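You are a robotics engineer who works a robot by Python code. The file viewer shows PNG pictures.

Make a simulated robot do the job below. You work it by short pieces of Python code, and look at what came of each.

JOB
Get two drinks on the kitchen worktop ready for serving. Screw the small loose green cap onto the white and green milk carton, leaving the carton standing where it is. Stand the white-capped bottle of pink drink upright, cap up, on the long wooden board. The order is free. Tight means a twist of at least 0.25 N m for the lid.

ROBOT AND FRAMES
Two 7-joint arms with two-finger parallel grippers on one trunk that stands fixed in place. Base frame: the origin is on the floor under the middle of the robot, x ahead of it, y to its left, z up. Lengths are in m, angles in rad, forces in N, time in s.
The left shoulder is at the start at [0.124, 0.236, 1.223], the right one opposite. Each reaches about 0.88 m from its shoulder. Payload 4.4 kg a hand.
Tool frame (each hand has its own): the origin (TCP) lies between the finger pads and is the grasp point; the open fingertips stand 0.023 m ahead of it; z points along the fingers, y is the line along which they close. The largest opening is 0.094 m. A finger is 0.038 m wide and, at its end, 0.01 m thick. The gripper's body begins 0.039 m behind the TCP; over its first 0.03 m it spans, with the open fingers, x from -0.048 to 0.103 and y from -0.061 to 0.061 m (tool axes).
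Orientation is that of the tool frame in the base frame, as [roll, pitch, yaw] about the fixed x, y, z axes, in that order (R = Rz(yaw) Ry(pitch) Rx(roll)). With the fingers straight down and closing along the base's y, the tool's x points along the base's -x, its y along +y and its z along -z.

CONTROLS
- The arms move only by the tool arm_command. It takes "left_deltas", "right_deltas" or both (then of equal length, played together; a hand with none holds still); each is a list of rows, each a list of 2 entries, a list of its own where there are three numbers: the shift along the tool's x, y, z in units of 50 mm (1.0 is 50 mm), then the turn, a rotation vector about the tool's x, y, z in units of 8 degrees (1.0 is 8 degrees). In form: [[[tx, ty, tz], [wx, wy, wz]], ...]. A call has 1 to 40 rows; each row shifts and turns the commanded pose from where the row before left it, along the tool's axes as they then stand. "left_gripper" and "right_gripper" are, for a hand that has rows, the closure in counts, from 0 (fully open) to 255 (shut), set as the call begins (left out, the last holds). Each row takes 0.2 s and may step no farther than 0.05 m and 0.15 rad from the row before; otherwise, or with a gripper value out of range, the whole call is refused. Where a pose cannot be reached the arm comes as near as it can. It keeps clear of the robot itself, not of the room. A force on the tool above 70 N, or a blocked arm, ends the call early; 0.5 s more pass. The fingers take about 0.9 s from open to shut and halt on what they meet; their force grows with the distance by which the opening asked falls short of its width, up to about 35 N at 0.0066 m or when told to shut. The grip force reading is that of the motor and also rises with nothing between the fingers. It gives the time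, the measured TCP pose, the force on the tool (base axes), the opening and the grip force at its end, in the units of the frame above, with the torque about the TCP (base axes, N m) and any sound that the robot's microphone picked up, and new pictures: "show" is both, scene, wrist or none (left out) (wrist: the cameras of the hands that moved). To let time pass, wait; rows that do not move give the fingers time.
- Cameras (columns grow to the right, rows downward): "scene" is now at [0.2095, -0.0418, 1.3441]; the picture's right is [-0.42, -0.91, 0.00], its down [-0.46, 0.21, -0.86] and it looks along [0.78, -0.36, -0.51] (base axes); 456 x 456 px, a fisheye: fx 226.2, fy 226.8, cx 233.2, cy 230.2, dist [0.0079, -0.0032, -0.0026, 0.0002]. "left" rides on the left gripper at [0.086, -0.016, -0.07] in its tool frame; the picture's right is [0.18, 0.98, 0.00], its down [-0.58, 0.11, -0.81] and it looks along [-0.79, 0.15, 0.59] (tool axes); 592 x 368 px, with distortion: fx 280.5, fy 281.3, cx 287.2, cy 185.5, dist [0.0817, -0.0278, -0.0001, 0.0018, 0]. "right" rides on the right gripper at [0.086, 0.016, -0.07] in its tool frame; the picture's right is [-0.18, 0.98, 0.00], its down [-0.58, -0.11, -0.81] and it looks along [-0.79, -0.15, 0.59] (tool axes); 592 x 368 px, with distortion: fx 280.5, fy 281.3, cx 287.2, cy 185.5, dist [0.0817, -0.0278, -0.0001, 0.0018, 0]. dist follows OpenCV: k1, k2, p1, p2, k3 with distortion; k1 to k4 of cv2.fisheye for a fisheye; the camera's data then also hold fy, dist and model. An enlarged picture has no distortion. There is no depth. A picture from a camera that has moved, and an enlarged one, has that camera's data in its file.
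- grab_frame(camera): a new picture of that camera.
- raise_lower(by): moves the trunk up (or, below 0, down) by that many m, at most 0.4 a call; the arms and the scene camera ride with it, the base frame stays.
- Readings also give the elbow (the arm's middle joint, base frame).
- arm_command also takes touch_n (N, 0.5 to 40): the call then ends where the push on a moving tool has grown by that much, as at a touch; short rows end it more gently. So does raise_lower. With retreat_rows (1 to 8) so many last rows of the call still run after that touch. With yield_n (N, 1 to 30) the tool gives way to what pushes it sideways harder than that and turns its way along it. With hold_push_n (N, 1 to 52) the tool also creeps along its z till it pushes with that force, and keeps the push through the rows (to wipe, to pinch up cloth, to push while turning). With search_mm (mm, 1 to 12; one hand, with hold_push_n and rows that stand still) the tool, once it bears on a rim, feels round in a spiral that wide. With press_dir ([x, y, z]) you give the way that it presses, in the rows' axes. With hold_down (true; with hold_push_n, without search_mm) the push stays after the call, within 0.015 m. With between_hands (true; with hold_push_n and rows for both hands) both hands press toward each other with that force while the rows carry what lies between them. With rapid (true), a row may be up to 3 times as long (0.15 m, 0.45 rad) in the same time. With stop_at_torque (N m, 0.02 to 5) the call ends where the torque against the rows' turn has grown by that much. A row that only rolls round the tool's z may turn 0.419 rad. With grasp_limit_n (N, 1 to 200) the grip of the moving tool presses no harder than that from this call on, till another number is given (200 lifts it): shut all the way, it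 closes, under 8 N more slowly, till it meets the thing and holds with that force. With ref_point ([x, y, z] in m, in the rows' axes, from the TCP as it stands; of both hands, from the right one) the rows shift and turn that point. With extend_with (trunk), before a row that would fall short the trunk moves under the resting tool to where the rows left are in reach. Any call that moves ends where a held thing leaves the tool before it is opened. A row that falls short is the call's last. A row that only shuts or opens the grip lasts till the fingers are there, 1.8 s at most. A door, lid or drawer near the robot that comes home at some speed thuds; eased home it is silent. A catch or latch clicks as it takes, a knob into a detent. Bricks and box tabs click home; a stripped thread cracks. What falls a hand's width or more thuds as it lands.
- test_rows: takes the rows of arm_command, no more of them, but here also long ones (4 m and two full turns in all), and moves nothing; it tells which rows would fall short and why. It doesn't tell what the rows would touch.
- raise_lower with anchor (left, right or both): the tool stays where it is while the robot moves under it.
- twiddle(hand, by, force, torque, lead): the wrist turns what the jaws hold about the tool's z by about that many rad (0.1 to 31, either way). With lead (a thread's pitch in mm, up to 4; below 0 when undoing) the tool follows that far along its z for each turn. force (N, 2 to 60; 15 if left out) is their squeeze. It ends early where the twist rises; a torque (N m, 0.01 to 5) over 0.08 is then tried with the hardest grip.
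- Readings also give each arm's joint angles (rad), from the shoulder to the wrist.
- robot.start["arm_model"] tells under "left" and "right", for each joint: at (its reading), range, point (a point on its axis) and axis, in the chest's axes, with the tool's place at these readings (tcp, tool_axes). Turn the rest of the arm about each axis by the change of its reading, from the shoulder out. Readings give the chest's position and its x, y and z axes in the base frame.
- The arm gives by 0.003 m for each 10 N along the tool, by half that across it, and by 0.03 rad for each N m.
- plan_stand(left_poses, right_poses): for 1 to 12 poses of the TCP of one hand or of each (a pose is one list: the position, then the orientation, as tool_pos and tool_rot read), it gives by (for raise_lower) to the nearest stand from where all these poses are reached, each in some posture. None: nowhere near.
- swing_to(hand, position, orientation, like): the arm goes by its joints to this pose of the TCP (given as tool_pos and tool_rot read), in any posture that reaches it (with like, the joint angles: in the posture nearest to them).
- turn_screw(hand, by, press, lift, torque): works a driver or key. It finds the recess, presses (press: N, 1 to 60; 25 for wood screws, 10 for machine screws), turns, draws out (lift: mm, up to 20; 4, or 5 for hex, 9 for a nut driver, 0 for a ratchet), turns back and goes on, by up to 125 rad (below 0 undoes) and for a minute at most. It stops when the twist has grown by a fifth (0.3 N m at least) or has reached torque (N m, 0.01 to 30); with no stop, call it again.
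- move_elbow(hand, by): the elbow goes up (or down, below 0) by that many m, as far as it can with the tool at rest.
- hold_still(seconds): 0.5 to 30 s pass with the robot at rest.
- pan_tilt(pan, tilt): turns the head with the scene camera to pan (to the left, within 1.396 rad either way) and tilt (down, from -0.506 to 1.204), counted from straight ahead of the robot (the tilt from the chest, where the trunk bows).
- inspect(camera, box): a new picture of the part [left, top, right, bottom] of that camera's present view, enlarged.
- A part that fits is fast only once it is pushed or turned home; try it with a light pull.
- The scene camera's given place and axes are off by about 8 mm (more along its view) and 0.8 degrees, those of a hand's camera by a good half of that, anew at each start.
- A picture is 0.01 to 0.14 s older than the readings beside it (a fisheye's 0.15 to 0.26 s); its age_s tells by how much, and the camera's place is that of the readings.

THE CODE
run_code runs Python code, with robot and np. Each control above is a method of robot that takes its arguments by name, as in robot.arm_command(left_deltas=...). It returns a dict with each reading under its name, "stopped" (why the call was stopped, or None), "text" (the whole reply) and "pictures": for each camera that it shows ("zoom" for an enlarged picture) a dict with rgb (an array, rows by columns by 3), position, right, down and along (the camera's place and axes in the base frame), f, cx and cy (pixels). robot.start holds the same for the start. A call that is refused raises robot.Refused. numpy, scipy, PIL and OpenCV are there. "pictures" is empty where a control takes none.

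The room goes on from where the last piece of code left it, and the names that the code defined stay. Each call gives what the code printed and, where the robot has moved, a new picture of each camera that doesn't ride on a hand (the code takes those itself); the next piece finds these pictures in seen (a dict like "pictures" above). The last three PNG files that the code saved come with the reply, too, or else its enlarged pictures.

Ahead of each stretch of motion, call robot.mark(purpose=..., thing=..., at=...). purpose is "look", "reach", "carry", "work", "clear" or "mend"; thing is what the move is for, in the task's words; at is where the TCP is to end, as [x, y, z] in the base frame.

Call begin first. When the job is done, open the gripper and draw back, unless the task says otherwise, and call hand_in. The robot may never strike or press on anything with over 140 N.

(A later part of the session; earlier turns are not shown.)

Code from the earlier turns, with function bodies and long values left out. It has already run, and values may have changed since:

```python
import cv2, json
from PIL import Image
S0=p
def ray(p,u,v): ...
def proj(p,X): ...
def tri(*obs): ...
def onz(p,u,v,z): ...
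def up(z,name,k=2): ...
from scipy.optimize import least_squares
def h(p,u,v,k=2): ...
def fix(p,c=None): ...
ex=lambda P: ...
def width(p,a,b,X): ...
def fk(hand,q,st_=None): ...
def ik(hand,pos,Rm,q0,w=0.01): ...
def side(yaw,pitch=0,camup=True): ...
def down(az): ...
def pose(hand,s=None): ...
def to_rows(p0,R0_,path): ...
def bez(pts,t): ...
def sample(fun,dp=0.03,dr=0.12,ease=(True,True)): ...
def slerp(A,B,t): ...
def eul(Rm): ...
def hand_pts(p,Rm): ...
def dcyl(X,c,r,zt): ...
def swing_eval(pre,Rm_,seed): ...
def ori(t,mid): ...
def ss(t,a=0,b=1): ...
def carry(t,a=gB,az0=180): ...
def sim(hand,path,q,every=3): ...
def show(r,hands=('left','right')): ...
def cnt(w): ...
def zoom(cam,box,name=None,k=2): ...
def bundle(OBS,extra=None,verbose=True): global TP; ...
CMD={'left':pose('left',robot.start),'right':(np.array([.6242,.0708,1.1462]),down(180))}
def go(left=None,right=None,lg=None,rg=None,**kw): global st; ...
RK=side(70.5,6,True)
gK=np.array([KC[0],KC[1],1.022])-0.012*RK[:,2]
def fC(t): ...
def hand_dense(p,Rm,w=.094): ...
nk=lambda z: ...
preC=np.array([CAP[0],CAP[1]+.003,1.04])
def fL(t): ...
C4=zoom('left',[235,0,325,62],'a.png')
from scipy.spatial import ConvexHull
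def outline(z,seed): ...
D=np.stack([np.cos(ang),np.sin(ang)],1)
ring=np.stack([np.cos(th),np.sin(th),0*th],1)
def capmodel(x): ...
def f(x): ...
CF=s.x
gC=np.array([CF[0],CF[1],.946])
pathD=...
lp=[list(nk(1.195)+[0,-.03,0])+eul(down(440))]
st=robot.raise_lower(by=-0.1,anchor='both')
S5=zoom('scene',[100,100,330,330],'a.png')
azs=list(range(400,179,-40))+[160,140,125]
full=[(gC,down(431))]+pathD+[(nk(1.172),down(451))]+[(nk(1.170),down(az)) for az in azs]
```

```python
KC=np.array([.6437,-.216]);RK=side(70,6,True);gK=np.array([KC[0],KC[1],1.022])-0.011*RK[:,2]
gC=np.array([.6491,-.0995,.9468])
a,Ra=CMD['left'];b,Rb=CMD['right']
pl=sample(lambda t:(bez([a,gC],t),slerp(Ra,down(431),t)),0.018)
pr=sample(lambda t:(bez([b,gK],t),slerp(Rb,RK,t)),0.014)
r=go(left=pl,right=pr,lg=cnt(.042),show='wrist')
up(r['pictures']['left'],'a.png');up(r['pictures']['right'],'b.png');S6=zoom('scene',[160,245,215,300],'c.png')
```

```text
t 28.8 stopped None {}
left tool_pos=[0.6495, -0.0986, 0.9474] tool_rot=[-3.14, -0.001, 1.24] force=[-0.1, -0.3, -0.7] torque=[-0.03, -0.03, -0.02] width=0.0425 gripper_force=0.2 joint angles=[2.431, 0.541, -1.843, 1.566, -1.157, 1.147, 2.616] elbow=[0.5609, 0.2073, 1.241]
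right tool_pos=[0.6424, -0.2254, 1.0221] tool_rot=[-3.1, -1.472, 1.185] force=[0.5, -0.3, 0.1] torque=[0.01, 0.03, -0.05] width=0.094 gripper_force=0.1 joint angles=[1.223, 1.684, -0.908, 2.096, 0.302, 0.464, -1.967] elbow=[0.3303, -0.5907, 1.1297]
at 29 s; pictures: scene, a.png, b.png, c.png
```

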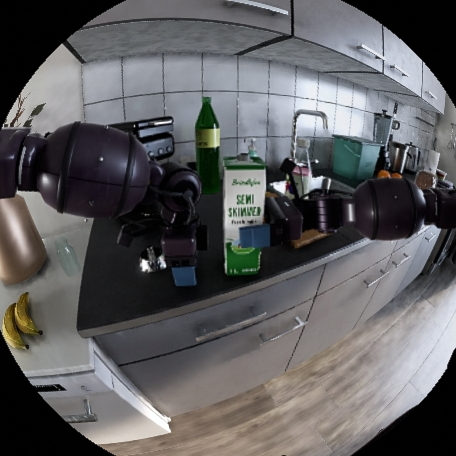

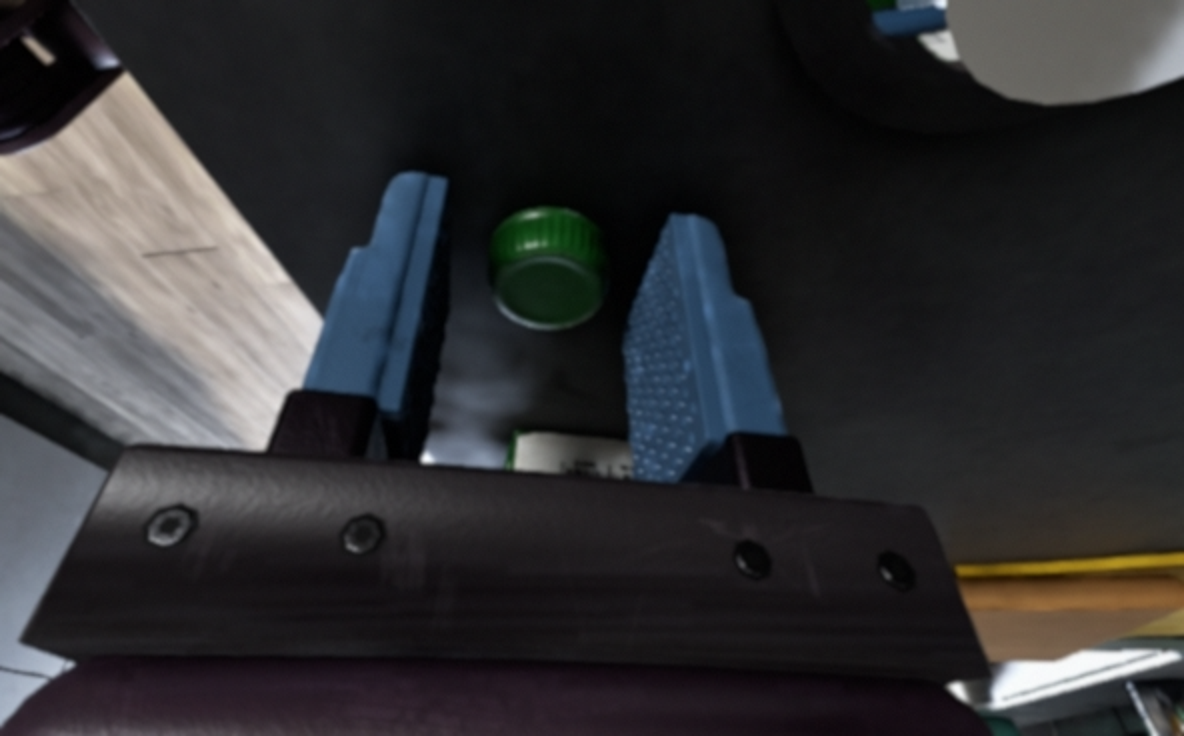

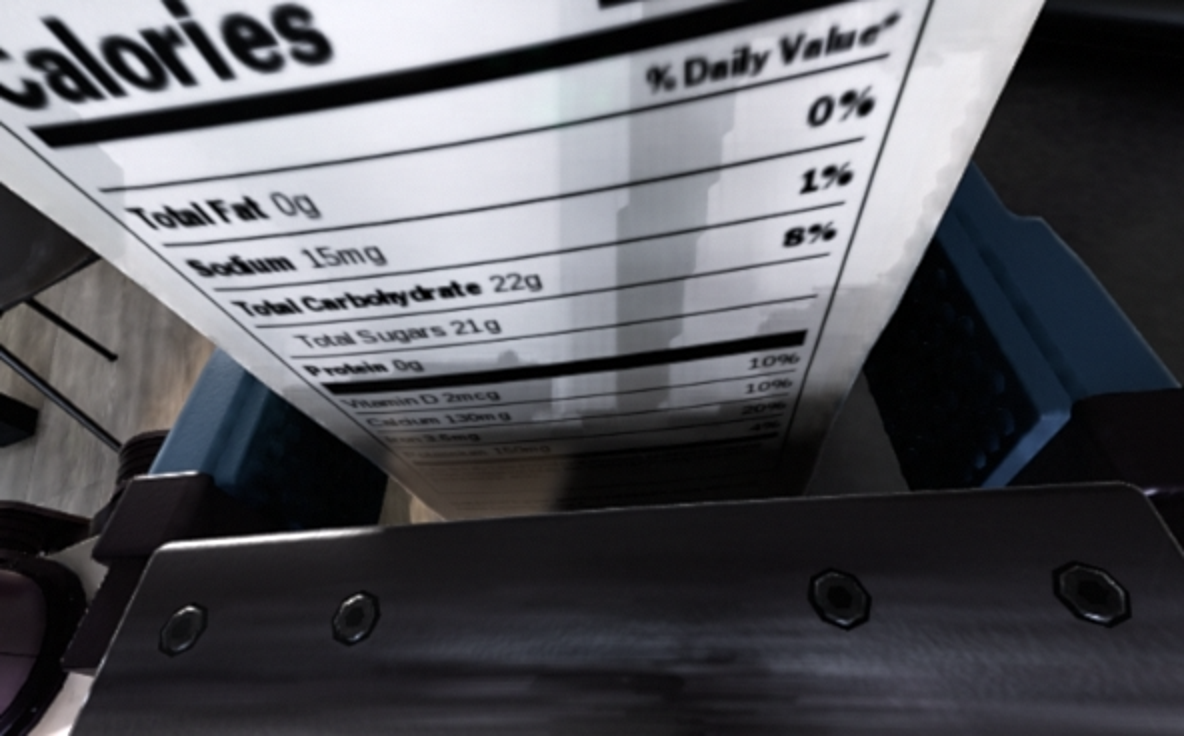

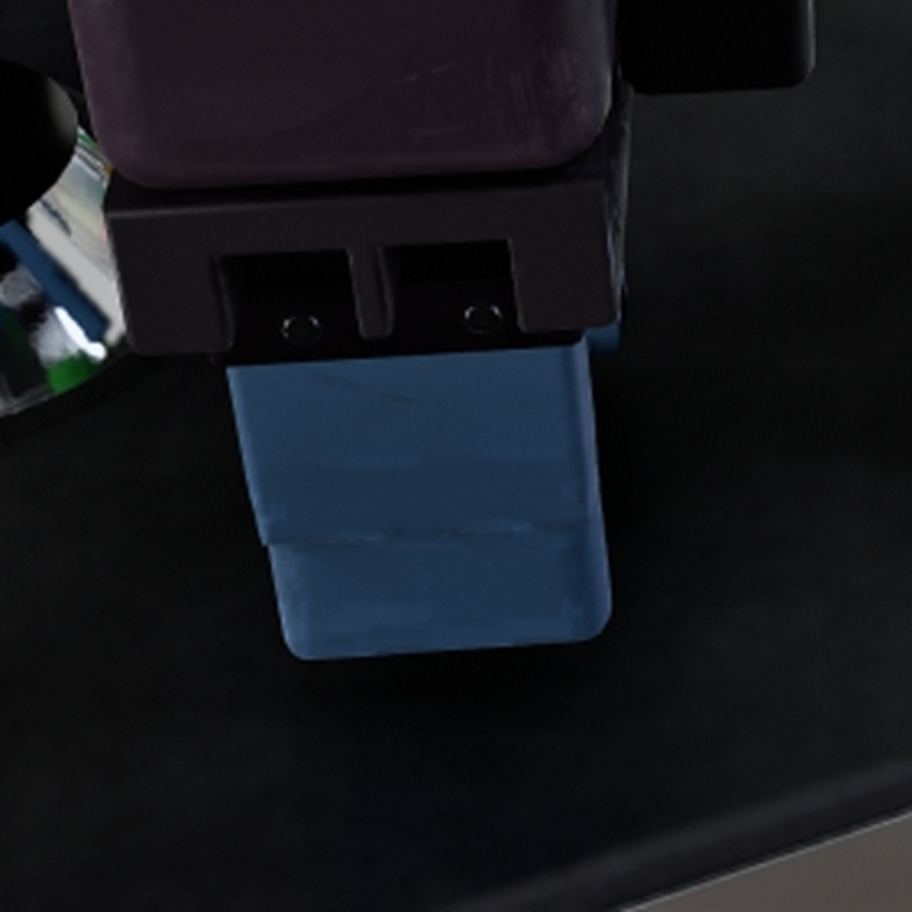

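```python
C6=zoom('left',[225,92,325,175],'a.png');stC=st
def capfit(vs,x0,free):
    sup=[(outline(z,s)@D.T).max(0) for z,s in vs]
    def full(y):
        x=np.array(x0,float);x[free]=y;return x
    def f(y): return np.concatenate([((proj(fix(z),capmodel(full(y)))@D.T).max(0)-s)/z['f']*1000 for (z,_),s in zip(vs,sup)])
    s=least_squares(f,np.array(x0)[free],x_scale=.01,loss='cauchy',f_scale=2);return full(s.x),np.abs(s.fun).reshape(len(vs),-1).mean(1)
x,e=capfit([(C6,(296,150)),(C4,(288,205))],CF,[0,1,2]);print(x,e)
p,Rm=pose('left');print('in tool',Rm.T@(x[:3]-p),Rm.T@(CF[:3]-p))
def overlay(z,X,name,k=2):
    im=cv2.resize(np.clip(255*(z['rgb']/255.)**.6,0,255).astype(np.uint8),None,fx=k,fy=k,interpolation=cv2.INTER_CUBIC)
    for u,v in proj(fix(z),X): cv2.circle(im,(int(round((u+.5)*k-.5)),int(round((v+.5)*k-.5))),1,(255,0,0),-1)
    Image.fromarray(im).save(name)
overlay(C6,capmodel(CF),'a.png')
p,Rm=pose('right');print('carton centre in right tool',Rm.T@(np.array([*KC,p[2]])-p),np.degrees(np.arctan2(Rm[1,2],Rm[0,2])),Rm[:,1])
```

```text
[ 0.649  -0.1006  0.9185  0.0136  0.0112] [9.6489 0.8517]
in tool [-0.0021  0.0002  0.0289] [-0.0013  0.0001  0.0266]
carton centre in right tool [ 0.0009 -0.002   0.0092] 70.29024645715502 [ 0.9413 -0.3376 -0.0041]
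at 29 s; pictures: a.png
```

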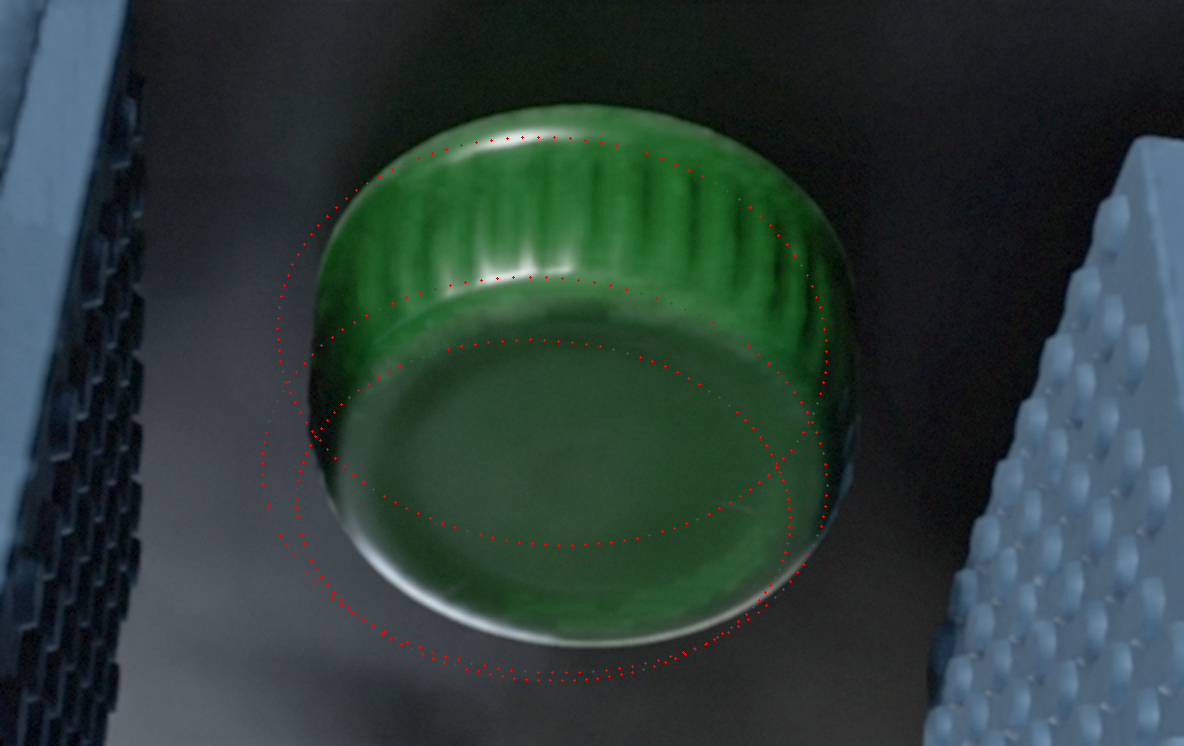

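```python
p,Rm=pose('left')
fo=[p+Rm@[sx*.019,-.0212-.0105,zz] for sx in(1,-1) for zz in np.linspace(0,.023,8)]+[p+Rm@[xx,-.0212-.0095,.023] for xx in np.linspace(-.019,.019,12)]
overlay(S6,fo,'a.png')
for uv in [(300,328),(483,317),(283,640),(611,618)]:
    o,d=ray(fix(S6),*h(S6,*uv)[1:]);ot,dt=Rm.T@(o-p),Rm.T@d
    for yy in(-.031,-.04): print(uv,yy,ot+dt*(yy-ot[1])/dt[1])
x,e=capfit([(S5,(198,335))],CF,[0,1]);print('scene new pose',x,e,Rm.T@(x[:3]-p))
pts6=np.array([(580,104),(480,121),(390,165),(335,228),(314,305),(309,410),(326,485),(375,560),(460,618),(590,647),(700,630),(790,574),(843,497),(861,410),(855,290),(815,203),(720,133)])
def edgefit(z,pts,x0,free,extra=None):
    q=(pts+.5)/2-.5
    def full(y):
        x=np.array(x0,float);x[free]=y;return x
    def f(y):
        H=ConvexHull(proj(fix(z),capmodel(full(y))));r=(q@H.equations[:,:2].T+H.equations[:,2]).max(1)/z['f']*1000
        return r if extra is None else np.concatenate([r,extra(full(y))])
    s=least_squares(f,np.array(x0)[free],x_scale=.01,diff_step=1e-5);return full(s.x),np.abs(s.fun).mean()
x,e=edgefit(C6,pts6,CF,[0,1,2]);print('by size',x,e,Rm.T@(x[:3]-p))
x,e=edgefit(C6,pts6,CF,[0,1]);print('z fixed',x,e,Rm.T@(x[:3]-p))
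```

```text
(300, 328) -0.031 [ 0.0105 -0.031  -0.0327]
(300, 328) -0.04 [ 0.0085 -0.04   -0.0401]
(483, 317) -0.031 [-0.0099 -0.031  -0.0327]
(483, 317) -0.04 [-0.0112 -0.04   -0.0401]
(283, 640) -0.031 [ 0.0185 -0.031   0.0148]
(283, 640) -0.04 [ 0.0162 -0.04    0.006 ]
(611, 618) -0.031 [-0.0204 -0.031   0.0149]
(611, 618) -0.04 [-0.0215 -0.04    0.0061]
scene new pose [ 0.6507 -0.0995  0.9208  0.0136  0.0112] [1.8703] [-0.0005  0.0015  0.0266]
by size [ 0.6508 -0.1006  0.9178  0.0136  0.0112] 1.0697447721454814 [-0.0015  0.0019  0.0296]
z fixed [ 0.6514 -0.098   0.9208  0.0136  0.0112] 3.4450313973514706 [0.0011 0.0016 0.0266]
at 29 s; pictures: a.png
```

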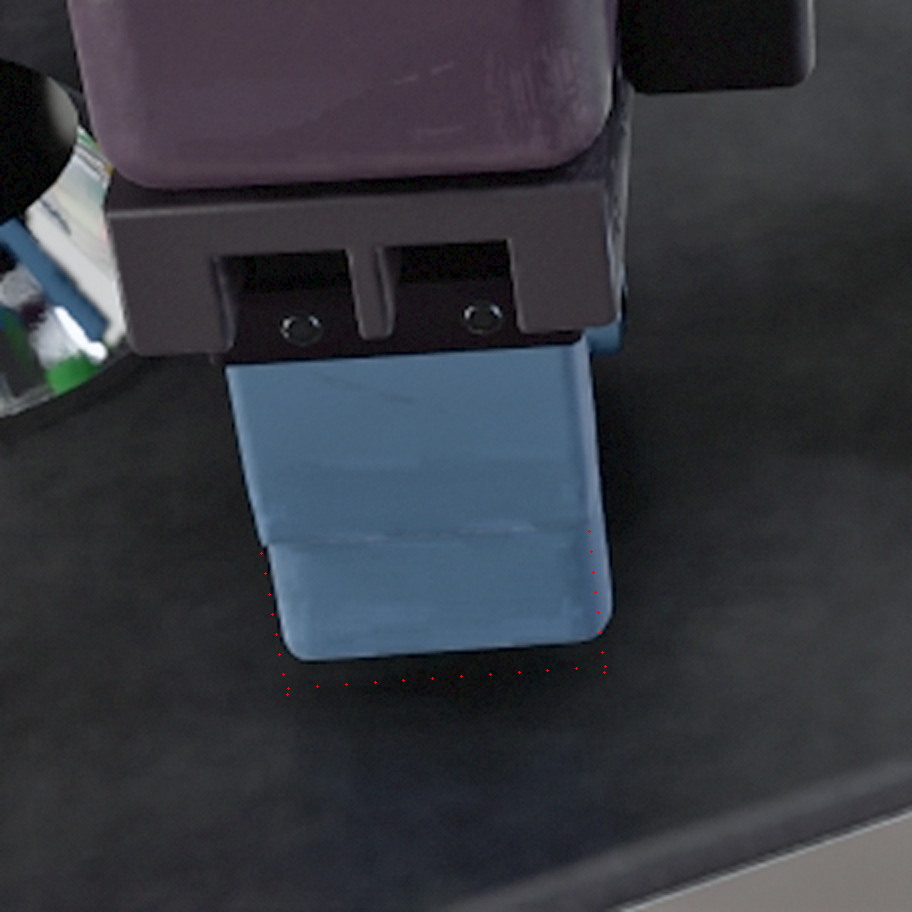

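```python
R6=stC['pictures']['right'];p,Rm=pose('right');nrm=np.array([np.cos(np.radians(70)),np.sin(np.radians(70)),0]);F0=np.array([*KC,1.])-0.031*nrm
ys=[]
for uv in [(240,366),(400,487),(975,162),(860,372)]:
    o,d=ray(fix(R6),*h(R6,*uv)[1:]);X=o+d*((F0-o)@nrm)/(d@nrm);ys.append((Rm.T@(X-p))[1])
print(ys,np.mean(ys));dy=float(np.clip(np.mean(ys),-.003,.001))
a,Ra=CMD['left'];b,Rb=CMD['right']
a2=a+Ra@[0,.0015,.003];b2=b+Rb@[0,dy,0]
r=go(left=[((a+a2)/2,Ra),(a2,Ra)],right=[((b+b2)/2,Rb),(b2,Rb)],lg=cnt(.036),rg=cnt(.08))
if abs(r['left_force'][2])<2.5:
    r=go(left=[(a2,Ra)],lg=255)
    r=go(right=[(b2,Rb)],rg=255,grasp_limit_n=16,show='wrist');show(r,['left'])
C7=zoom('left',[225,92,325,175]);p,Rm=pose('left');overlay(C7,capmodel(np.array([*(p+Rm@[0,0,.0255]),CF[3],CF[4]])),'a.png')
S7=zoom('scene',[150,140,330,300],'b.png');N7=zoom('scene',[220,135,268,183],'c.png')
```

```text
[np.float64(-0.03694510261856474), np.float64(-0.03680889727319251), np.float64(0.029992209657231938), np.float64(0.029298961324272142)] -0.003615707227563292
t 29.7 stopped None {}
left tool_pos=[0.6516, -0.0997, 0.9445] tool_rot=[-3.14, -0.001, 1.24] force=[-0.3, -0.3, 0.0] torque=[-0.03, 0.0, 0.0] width=0.0363 gripper_force=0.1 joint angles=[2.426, 0.536, -1.845, 1.559, -1.161, 1.143, 2.615] elbow=[0.5587, 0.2092, 1.2388]
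right tool_pos=[0.6393, -0.2246, 1.0228] tool_rot=[-3.14, -1.47, 1.221] force=[-0.5, 0.0, 0.3] torque=[0.0, 0.01, 0.0] width=0.0802 gripper_force=0.0 joint angles=[1.22, 1.688, -0.906, 2.105, 0.3, 0.457, -1.97] elbow=[0.3267, -0.5934, 1.1307]
t 30.5 stopped None {}
left tool_pos=[0.6516, -0.0997, 0.9445] tool_rot=[-3.14, -0.001, 1.24] force=[0.2, -0.7, -0.3] torque=[-0.05, 0.0, 0.0] width=0.0259 gripper_force=34.7 joint angles=[2.426, 0.536, -1.845, 1.559, -1.161, 1.143, 2.615] elbow=[0.5587, 0.2092, 1.2388]
t 31.7 stopped None {}
right tool_pos=[0.6394, -0.2249, 1.0227] tool_rot=[3.135, -1.468, 1.232] force=[1.9, -0.5, 1.3] torque=[-0.02, -0.08, 0.01] width=0.0679 gripper_force=13.8 joint angles=[1.216, 1.689, -0.902, 2.105, 0.302, 0.457, -1.972] elbow=[0.3267, -0.5952, 1.1315]
t 31.7 stopped None {}
left tool_pos=[0.6517, -0.0998, 0.9444] tool_rot=[-3.14, -0.001, 1.24] force=[0.0, 0.0, -0.6] torque=[0.0, 0.01, -0.02] width=0.0259 gripper_force=35.7 joint angles=[2.426, 0.536, -1.845, 1.559, -1.161, 1.143, 2.615] elbow=[0.5587, 0.2092, 1.2388]
at 32 s; pictures: scene, a.png, b.png, c.png
```

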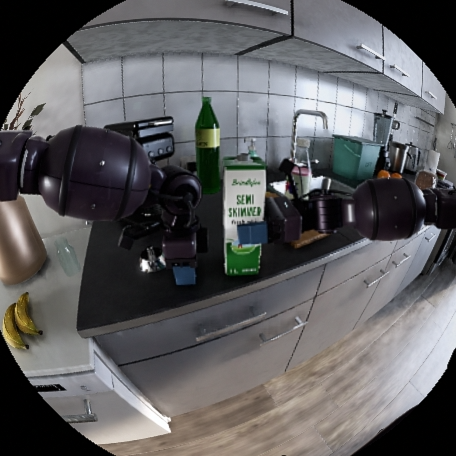

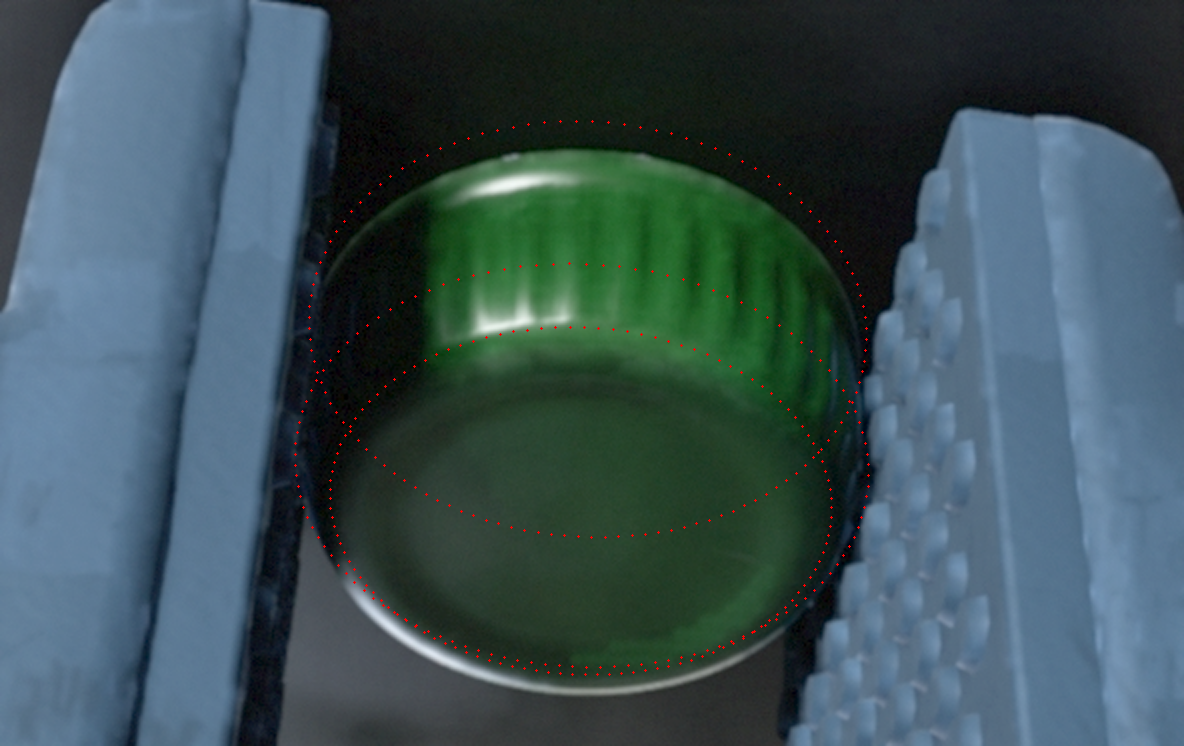

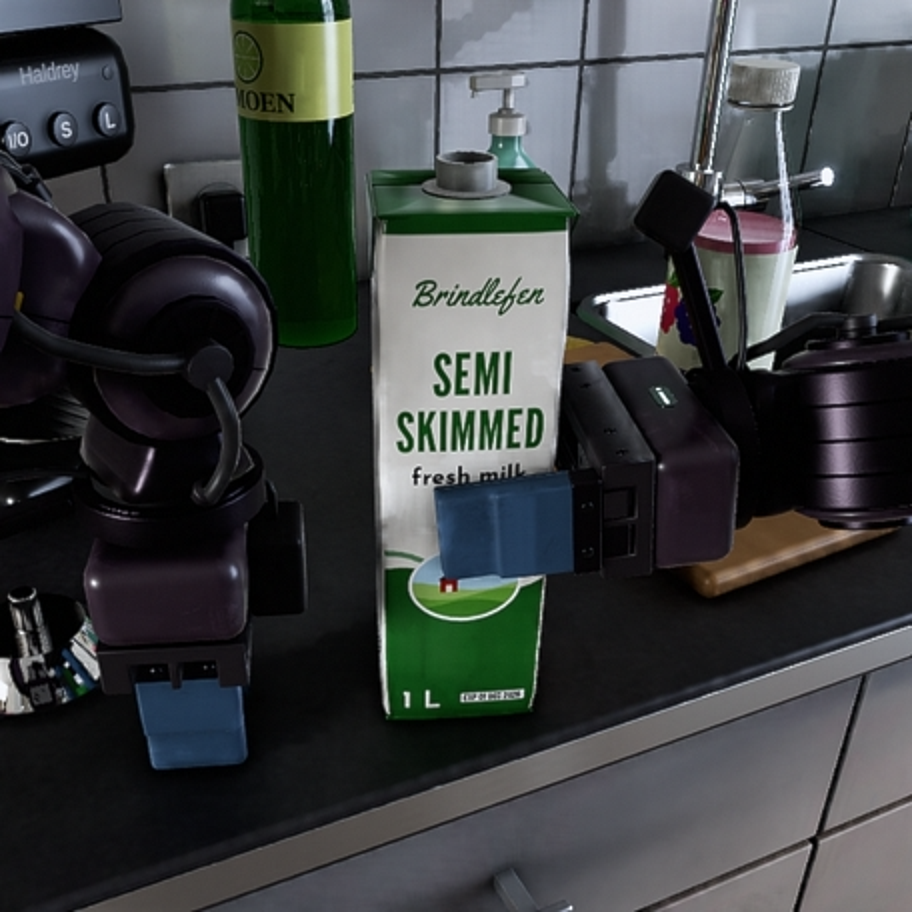

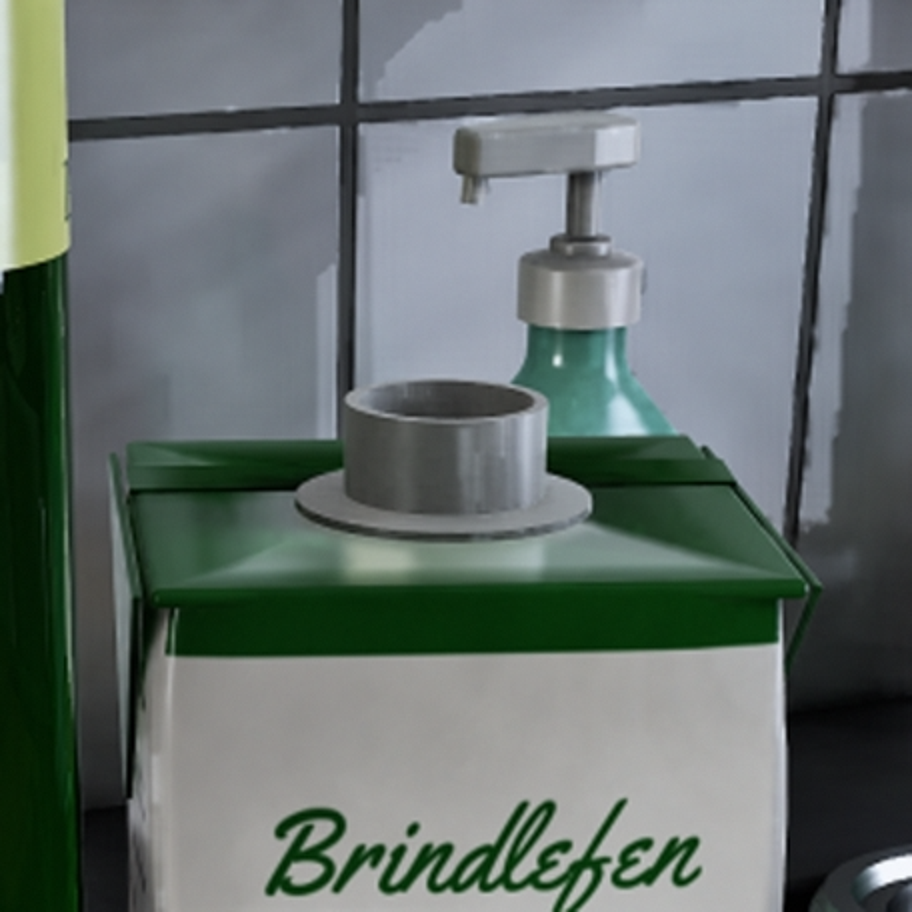

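```python
pts7=np.array([(580,149),(490,160),(420,190),(362,233),(325,280),(303,450),(318,535),(365,610),(470,675),(590,696),(700,677),(785,628),(850,530),(862,380),(840,293),(775,212),(690,168)])
p,Rm=pose('left');x,e=edgefit(C7,pts7,CF,[0,1,2]);CT=Rm.T@(x[:3]-p);print('cap bottom in tool',CT,e)
NECK=np.array([.6439,-.2161,1.1531])
print('neck in scene',proj(fix(N7),NECK)*2+.5,'seen (446,402)')
a,Ra=CMD['left'];tgt=nk(1.197)+Ra@[.0015,0,0]
pathD=sample(lambda t:(bez([a,a+[0,.005,.2],a+[0,.012,.275],[.648,-.14,1.235],tgt+[0,0,.018],tgt],t),down(431+4*ss(t,.5,1))),0.028)
for pp,Rm in pathD: print(pp,round(dcyl(np.vstack([hand_dense(pp,Rm,.026),pp+Rm@[-.014,0,.027]]),KC,.04,1.154),3))
tr=robot.test_rows(left_deltas=to_rows(a,Ra,pathD))['text'];print(tr)
if 'every row' in tr:
    robot.mark(purpose='carry',thing='small green cap',at=nk(1.175).tolist())
    r=go(left=pathD,show='wrist');show(r,['right']);stD=r
    up(r['pictures']['left'],'a.png');C8=zoom('left',[205,55,345,180],'b.png');N8=zoom('scene',[220,125,268,173],'c.png')
```

```text
cap bottom in tool [-0.0023  0.0003  0.0262] 1.076996129476398
neck in scene [[447.2    392.7974]] seen (446,402)
[ 0.6505 -0.0998  0.9526] 0.025
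[ 0.6505 -0.0993  0.9701] 0.026
[ 0.6505 -0.0986  0.9964] 0.026
[ 0.6505 -0.098   1.0228] 0.027
[ 0.6505 -0.0976  1.0491] 0.034
[ 0.6504 -0.0977  1.0754] 0.034
[ 0.6503 -0.0984  1.1018] 0.033
[ 0.6502 -0.1005  1.128 ] 0.034
[ 0.6499 -0.1046  1.154 ] 0.048
[ 0.6495 -0.1127  1.179 ] 0.041
[ 0.6487 -0.1276  1.2005] 0.035
[ 0.6475 -0.1502  1.2134] 0.035
[ 0.6463 -0.1763  1.2157] 0.035
[ 0.6452 -0.1982  1.2108] 0.03
[ 0.6446 -0.2112  1.2034] 0.022
[ 0.6444 -0.2147  1.197 ] 0.016
every row is in reach
t 35.3 stopped None {}
left tool_pos=[0.6449, -0.2155, 1.1967] tool_rot=[3.14, -0.005, 1.308] force=[0.3, 0.6, -0.4] torque=[-0.03, 0.02, 0.0] width=0.0259 gripper_force=34.6 joint angles=[2.721, 0.279, -1.655, 0.935, -0.876, 1.63, 2.492] elbow=[0.4927, 0.0946, 1.3175]
t 35.3 stopped None {}
right tool_pos=[0.6391, -0.2248, 1.0228] tool_rot=[3.12, -1.473, 1.242] force=[2.3, -1.6, 0.3] torque=[0.07, -0.14, -0.04] width=0.0679 gripper_force=14.0 joint angles=[1.213, 1.693, -0.894, 2.11, 0.309, 0.454, -1.979] elbow=[0.3267, -0.5952, 1.1315]
at 35 s; pictures: scene, a.png, b.png, c.png
```

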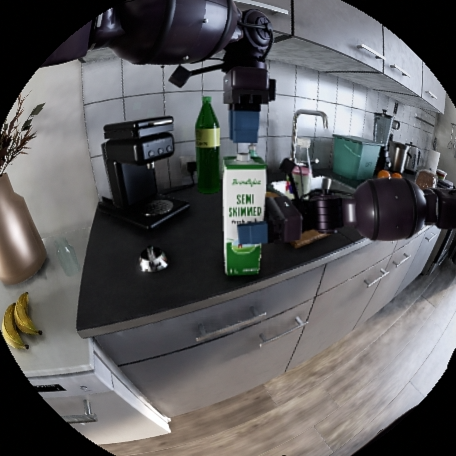

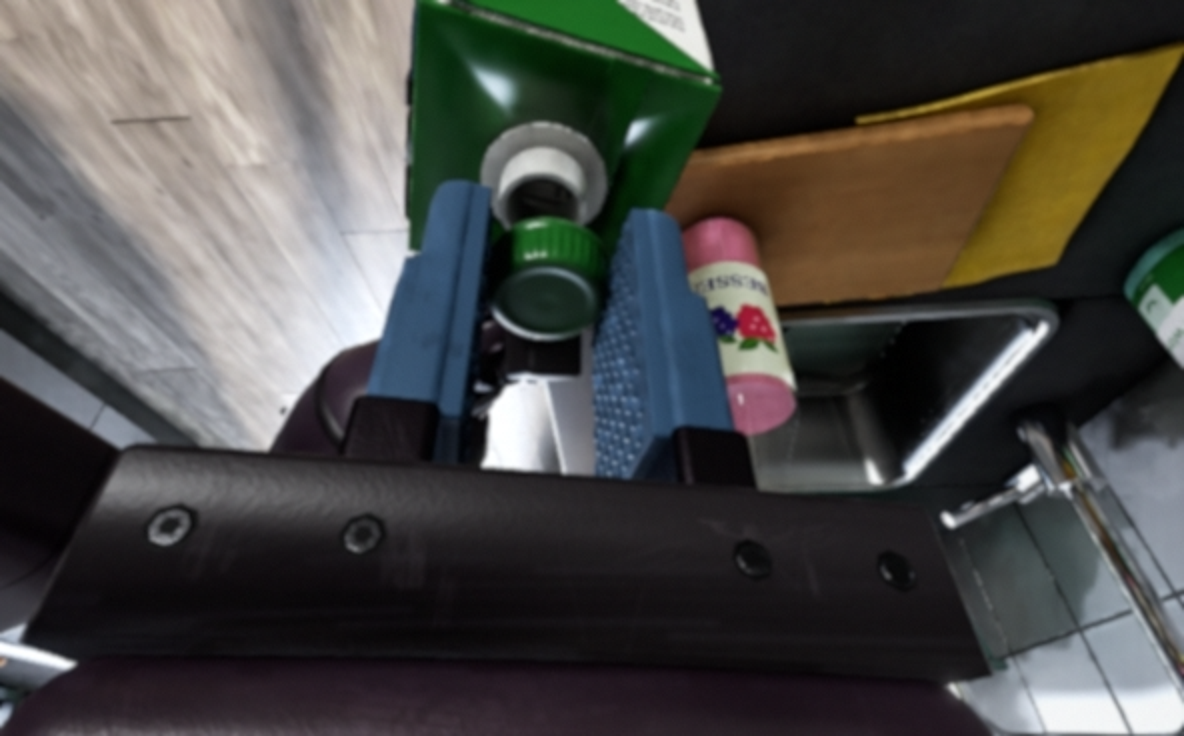

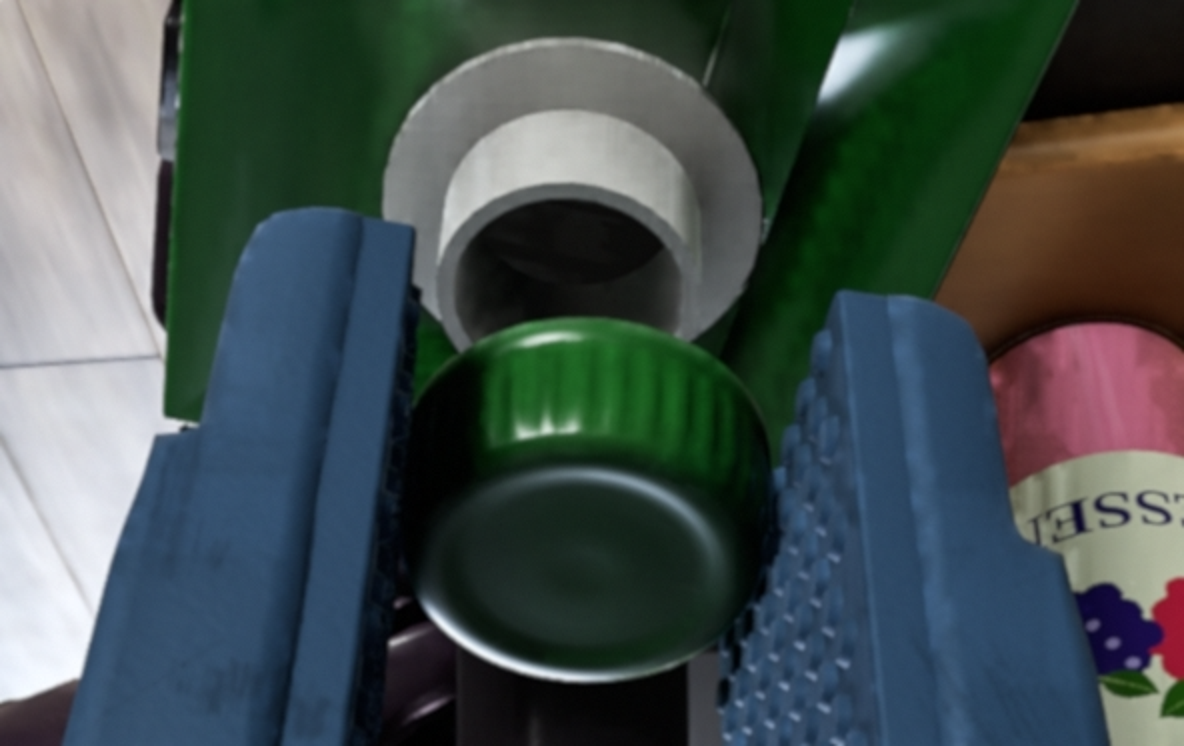

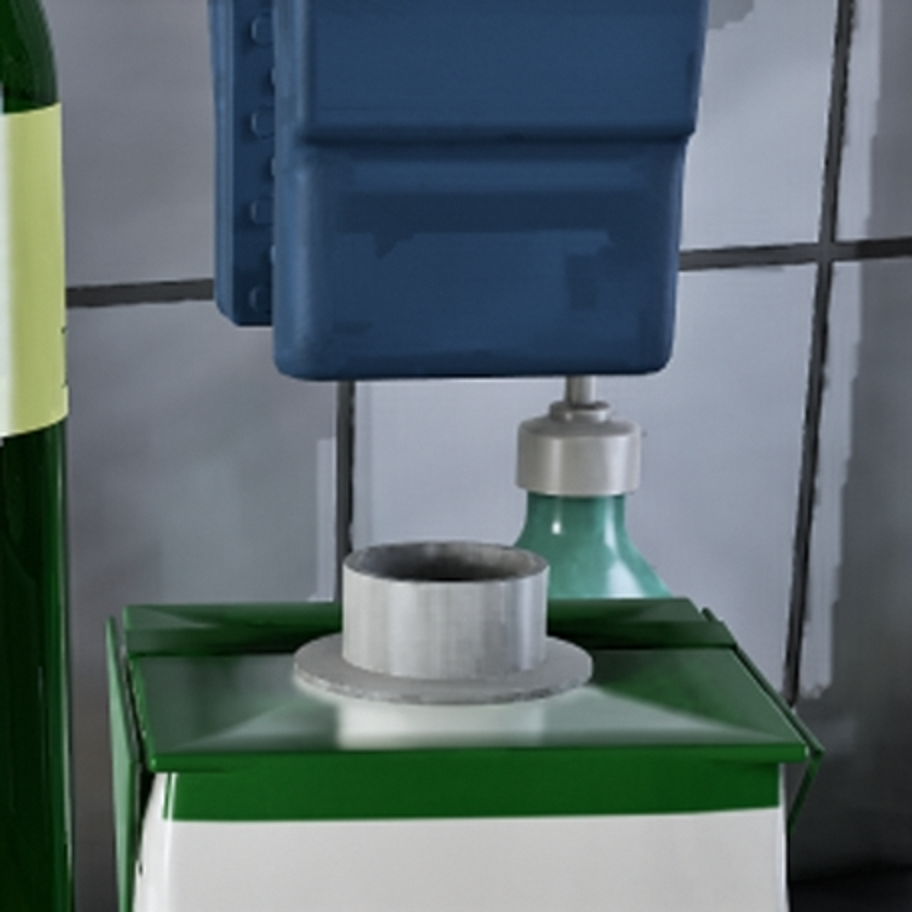

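```python
p,Rm=pose('left')
def T(v): return p+np.array(v)@Rm.T
pred=proj(fix(N8),T([[.0188,-.0136,.019],[-.0188,-.021,.019],[.0188,.021,.019],[.017,.0136,.023]]))*2+.5;print(pred)
du=np.mean([273-pred[0,0],673-pred[1,0],216-pred[2,0]]);dv=326-pred[3,1];print(du,dv)
rim=np.array([(570,182),(500,197),(455,240),(438,285),(445,325),(640,198),(683,236),(701,285),(697,322)])
basep=np.array([(575,109),(510,122),(465,155),(640,128),(685,170)])
fl=np.array([(565,38),(470,60),(405,120),(383,195),(670,63),(735,130),(762,215),(745,290)])
def cres(z,pts,X):
    H=ConvexHull(proj(fix(z),X));return (((pts+.5)/2-.5)@H.equations[:,:2].T+H.equations[:,2]).max(1)
def f(x):
    c=x[:3];top=T(c+ring*x[3]);u=proj(fix(N8),top)*2+.5+[du,dv];uf=proj(fix(N8),T(c+ring*x[5]+[0,0,x[4]]))*2+.5+[du,dv]
    return np.concatenate([cres(C8,rim,top),cres(C8,basep,T(c+ring*x[3]+[0,0,x[4]])),cres(C8,fl,T(c+ring*x[5]+[0,0,x[4]+.0008])),[(u[:,0].min()-343)/2,(u[:,0].max()-550)/2,(u[:,1].mean()-563)/4,(uf[:,0].min()-293)/2,(uf[:,0].max()-594)/2]])
s=least_squares(f,[0,0,.044,.011,.01,.016],x_scale=.01);NT=s.x;print('neck in tool',NT,np.abs(s.fun).max(),'base',T(NT[:3]))
pts8=np.array([(585,317),(520,326),(460,352),(425,390),(660,328),(720,365),(757,415),(440,622),(500,665),(580,681),(660,670),(720,640)])
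x,e=edgefit(C8,pts8,np.array([*T(CT),CF[3],CF[4]]),[0,1,2]);print('cap',Rm.T@(x[:3]-p),e,CT)
overlay(C8,np.vstack([capmodel(np.array([*T(CT),CF[3],CF[4]])),T(NT[:3]+ring*NT[3])]),'a.png')
print('cap rim lowest in scene',(proj(fix(N8),T(CT+ring*.0136))*2+.5+[du,dv])[:,1].max())
print(stD['text'])
```

```text
[[284.4849 327.0286]
 [677.6931 332.7171]
 [228.8603 275.8614]
 [256.7516 326.934 ]]
-9.679434276017409 -0.9340409385956718
neck in tool [-0.0018 -0.002   0.0451  0.0108  0.0097  0.0162] 2.369748723688417 base [ 0.6426 -0.2165  1.1516]
cap [-0.0016 -0.0001  0.0259] 0.8852212949156124 [-0.0023  0.0003  0.0262]
cap rim lowest in scene 399.9866572898402
t: 35.3
left_tool_pos: [0.6449, -0.2155, 1.1967]
left_tool_rot: [3.14, -0.005, 1.308]
left_force: [0.3, 0.6, -0.4]
left_torque: [-0.03, 0.02, 0.0]
left_width: 0.0259
left_gripper_force: 34.6
left_joint angles: [2.721, 0.279, -1.655, 0.935, -0.876, 1.63, 2.492]
left_elbow: [0.4927, 0.0946, 1.3175]
right_tool_pos: [0.6391, -0.2248, 1.0228]
right_tool_rot: [3.12, -1.473, 1.242]
right_force: [2.3, -1.6, 0.3]
right_torque: [0.07, -0.14, -0.04]
right_width: 0.0679
right_gripper_force: 14.0
right_joint angles: [1.213, 1.693, -0.894, 2.11, 0.309, 0.454, -1.979]
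right_elbow: [0.3267, -0.5952, 1.1315]
left joints allow a turn about the tool's z of: [5.585, -0.698]
trunk travel left (down, up): [-0.111, 0.278]
chest position: [0.1582, 0.0001, 1.1015]
chest axes: [[0.8697, 0.0, -0.4936], [0.0, 1.0, 0.0002], [0.4936, -0.0002, 0.8697]]
head pan, tilt: [-0.435, 0.536]
at 35 s; pictures: a.png
```

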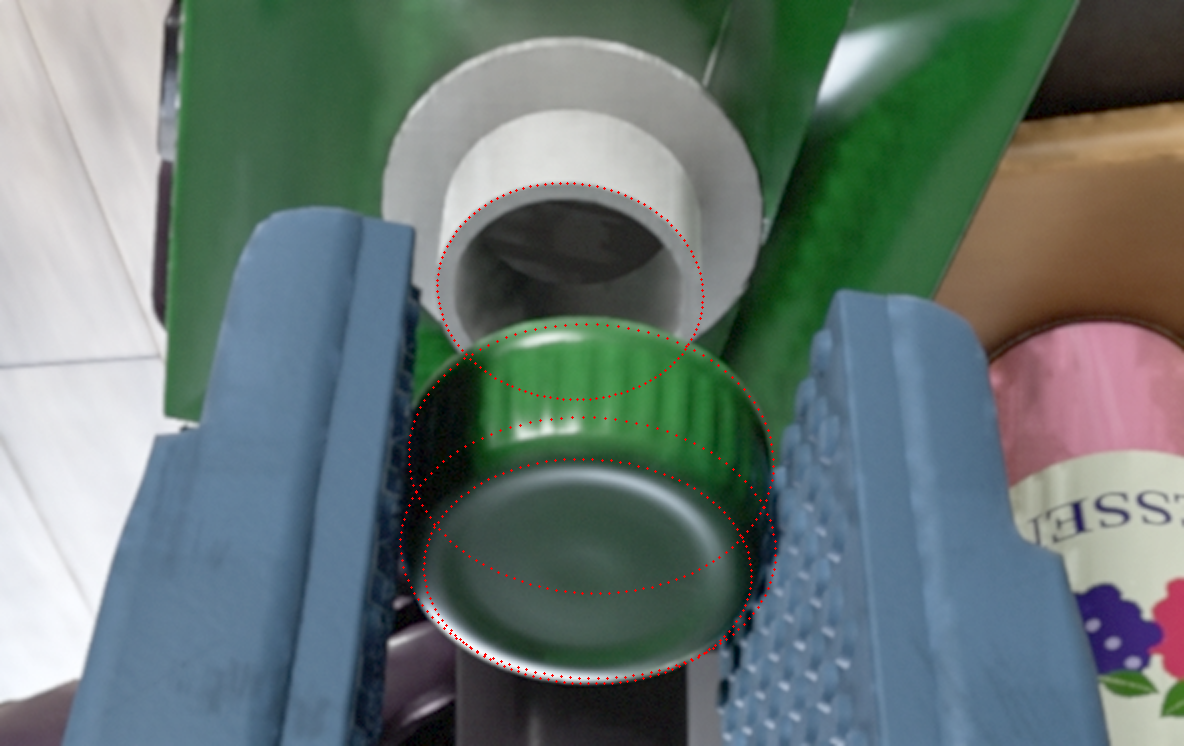

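```python
CT=np.array([.0003,0,.024])
a,Ra=CMD['left'];d=Rm@(NT[:3]-CT);b=a+d+[0,0,.003];print(b)
r=go(left=sample(lambda t:(bez([a,b+[0,0,.008],b],t),Ra),0.007));stE=r
C9=zoom('left',[205,55,345,180]);N9=zoom('scene',[220,125,268,173],'c.png')
pD,RD=p,Rm;NB=pD+RD@NT[:3]
p,Rm=pose('left');print(Rm.T@(NB-p))
overlay(C9,np.vstack([T([0,0,.027+NT[4]]+ring*NT[3]),T([0,0,.027+NT[4]+.0008]+ring*NT[5])]),'b.png')
```

```text
[ 0.6419 -0.2161  1.1789]
t 36.7 stopped None {}
left tool_pos=[0.6423, -0.2156, 1.1788] tool_rot=[3.14, -0.005, 1.308] force=[-0.6, 0.7, -0.2] torque=[-0.03, 0.0, 0.0] width=0.0259 gripper_force=34.8 joint angles=[2.704, 0.286, -1.662, 0.983, -0.885, 1.592, 2.515] elbow=[0.4971, 0.0968, 1.3111]
[-0.0009  0.0005  0.0272]
at 37 s; pictures: scene, c.png, b.png
```

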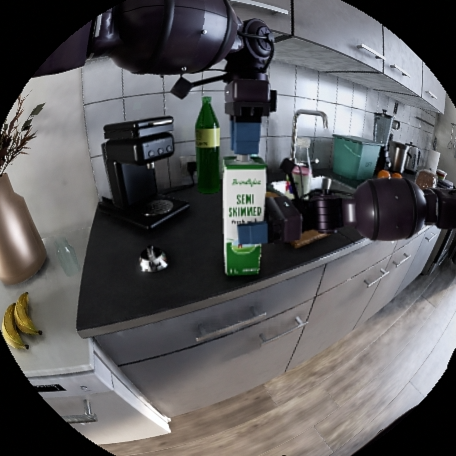

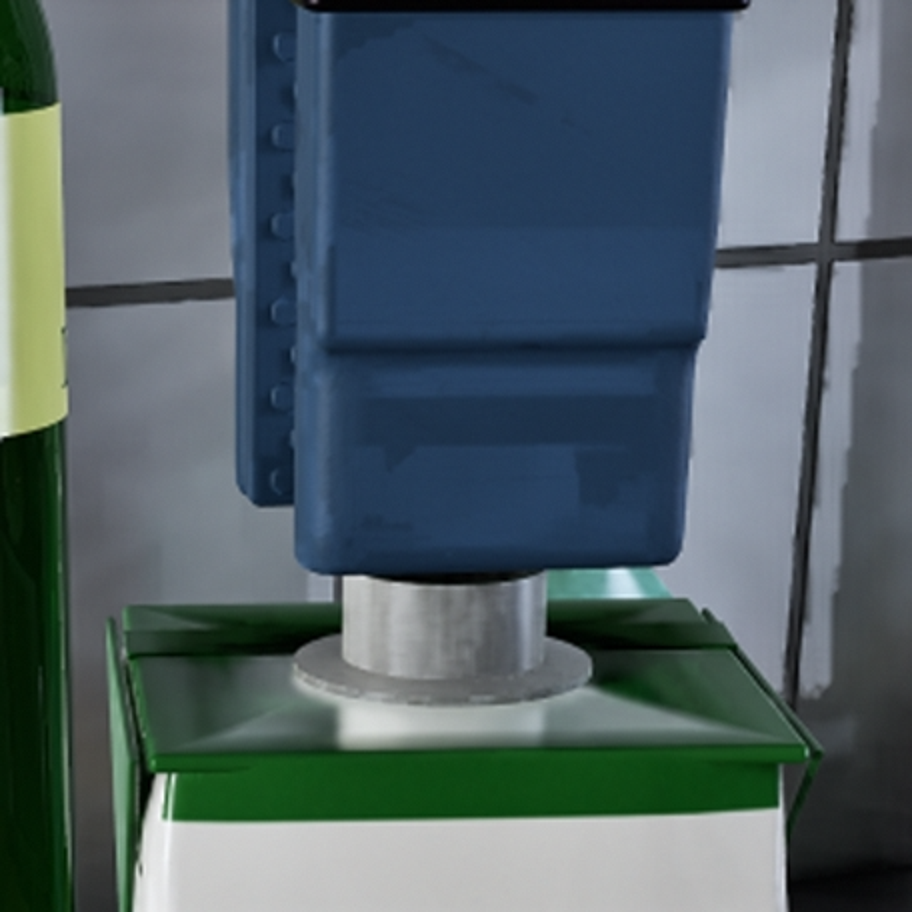

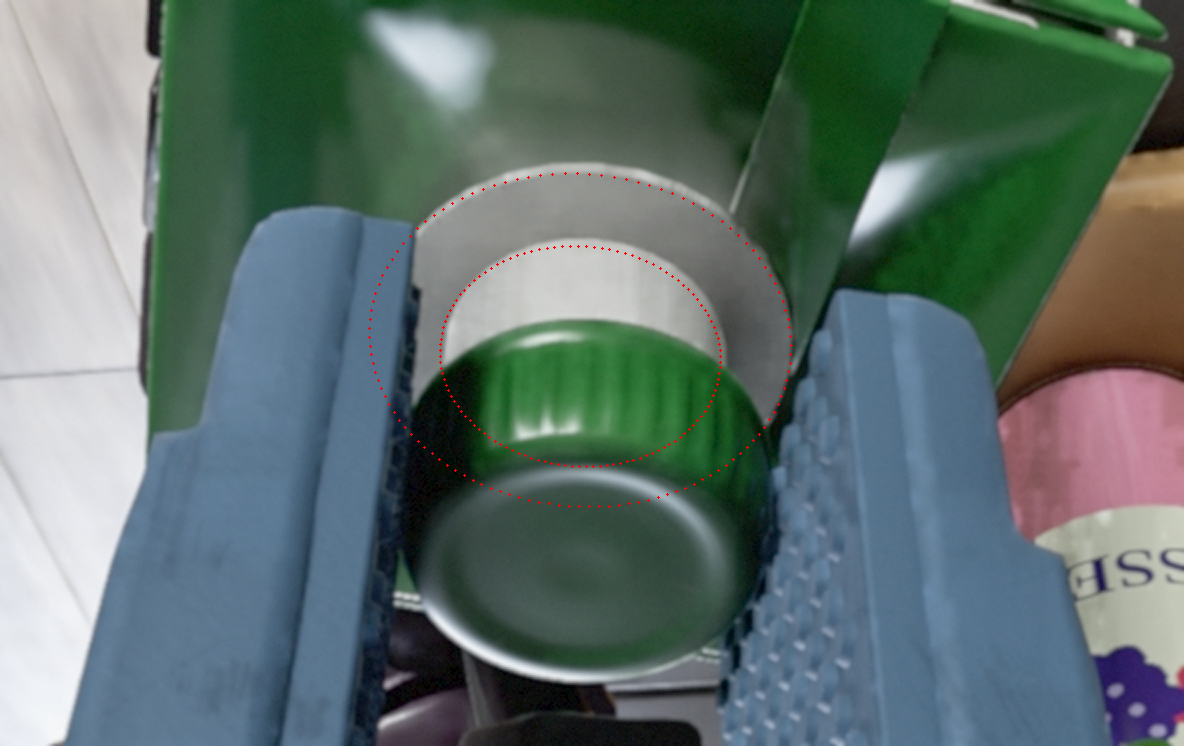

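```python
a,Ra=CMD['left'];a=a+Ra@[0,.0003,0];A0=a.copy()
r=go(left=[(a-[0,0,d],Ra) for d in np.arange(1,12)*.0012],touch_n=3);print(r['text'])
C10=zoom('left',[205,55,345,180],'a.png');N10=zoom('scene',[220,125,268,173],'c.png')
```

```text
t 38.0 stopped stopped in row 4 (left hand): the force on the tool changed by as much as was asked; the commanded pose now lies on the row's line, as far along as the tool got {}
left tool_pos=[0.6436, -0.2171, 1.1773] tool_rot=[3.138, -0.003, 1.307] force=[-0.3, -0.5, -0.4] torque=[0.02, -0.04, 0.01] width=0.0259 gripper_force=35.0 joint angles=[2.702, 0.284, -1.662, 0.983, -0.887, 1.592, 2.515] elbow=[0.4984, 0.0963, 1.3113]
t: 38.0
left_tool_pos: [0.6436, -0.2171, 1.1773]
left_tool_rot: [3.138, -0.003, 1.307]
left_force: [-0.3, -0.5, -0.4]
left_torque: [0.02, -0.04, 0.01]
left_width: 0.0259
left_gripper_force: 35.0
left_joint angles: [2.702, 0.284, -1.662, 0.983, -0.887, 1.592, 2.515]
left_elbow: [0.4984, 0.0963, 1.3113]
right_tool_pos: [0.6391, -0.2248, 1.0227]
right_tool_rot: [3.128, -1.472, 1.236]
right_force: [0.9, -0.9, 1.4]
right_torque: [-0.01, 0.04, 0.0]
right_width: 0.0676
right_gripper_force: 13.9
right_joint angles: [1.213, 1.693, -0.894, 2.11, 0.309, 0.456, -1.979]
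right_elbow: [0.3262, -0.5901, 1.1293]
left joints allow a turn about the tool's z of: [5.585, -0.524]
trunk travel left (down, up): [-0.11, 0.279]
chest position: [0.158, 0.0003, 1.1016]
chest axes: [[0.8698, 0.0, -0.4935], [0.0, 1.0, 0.0], [0.4935, 0.0, 0.8698]]
head pan, tilt: [-0.435, 0.536]
stopped in row 4 (left hand): the force on the tool changed by as much as was asked; the commanded pose now lies on the row's line, as far along as the tool got
at 38 s; pictures: scene, a.png, c.png
```

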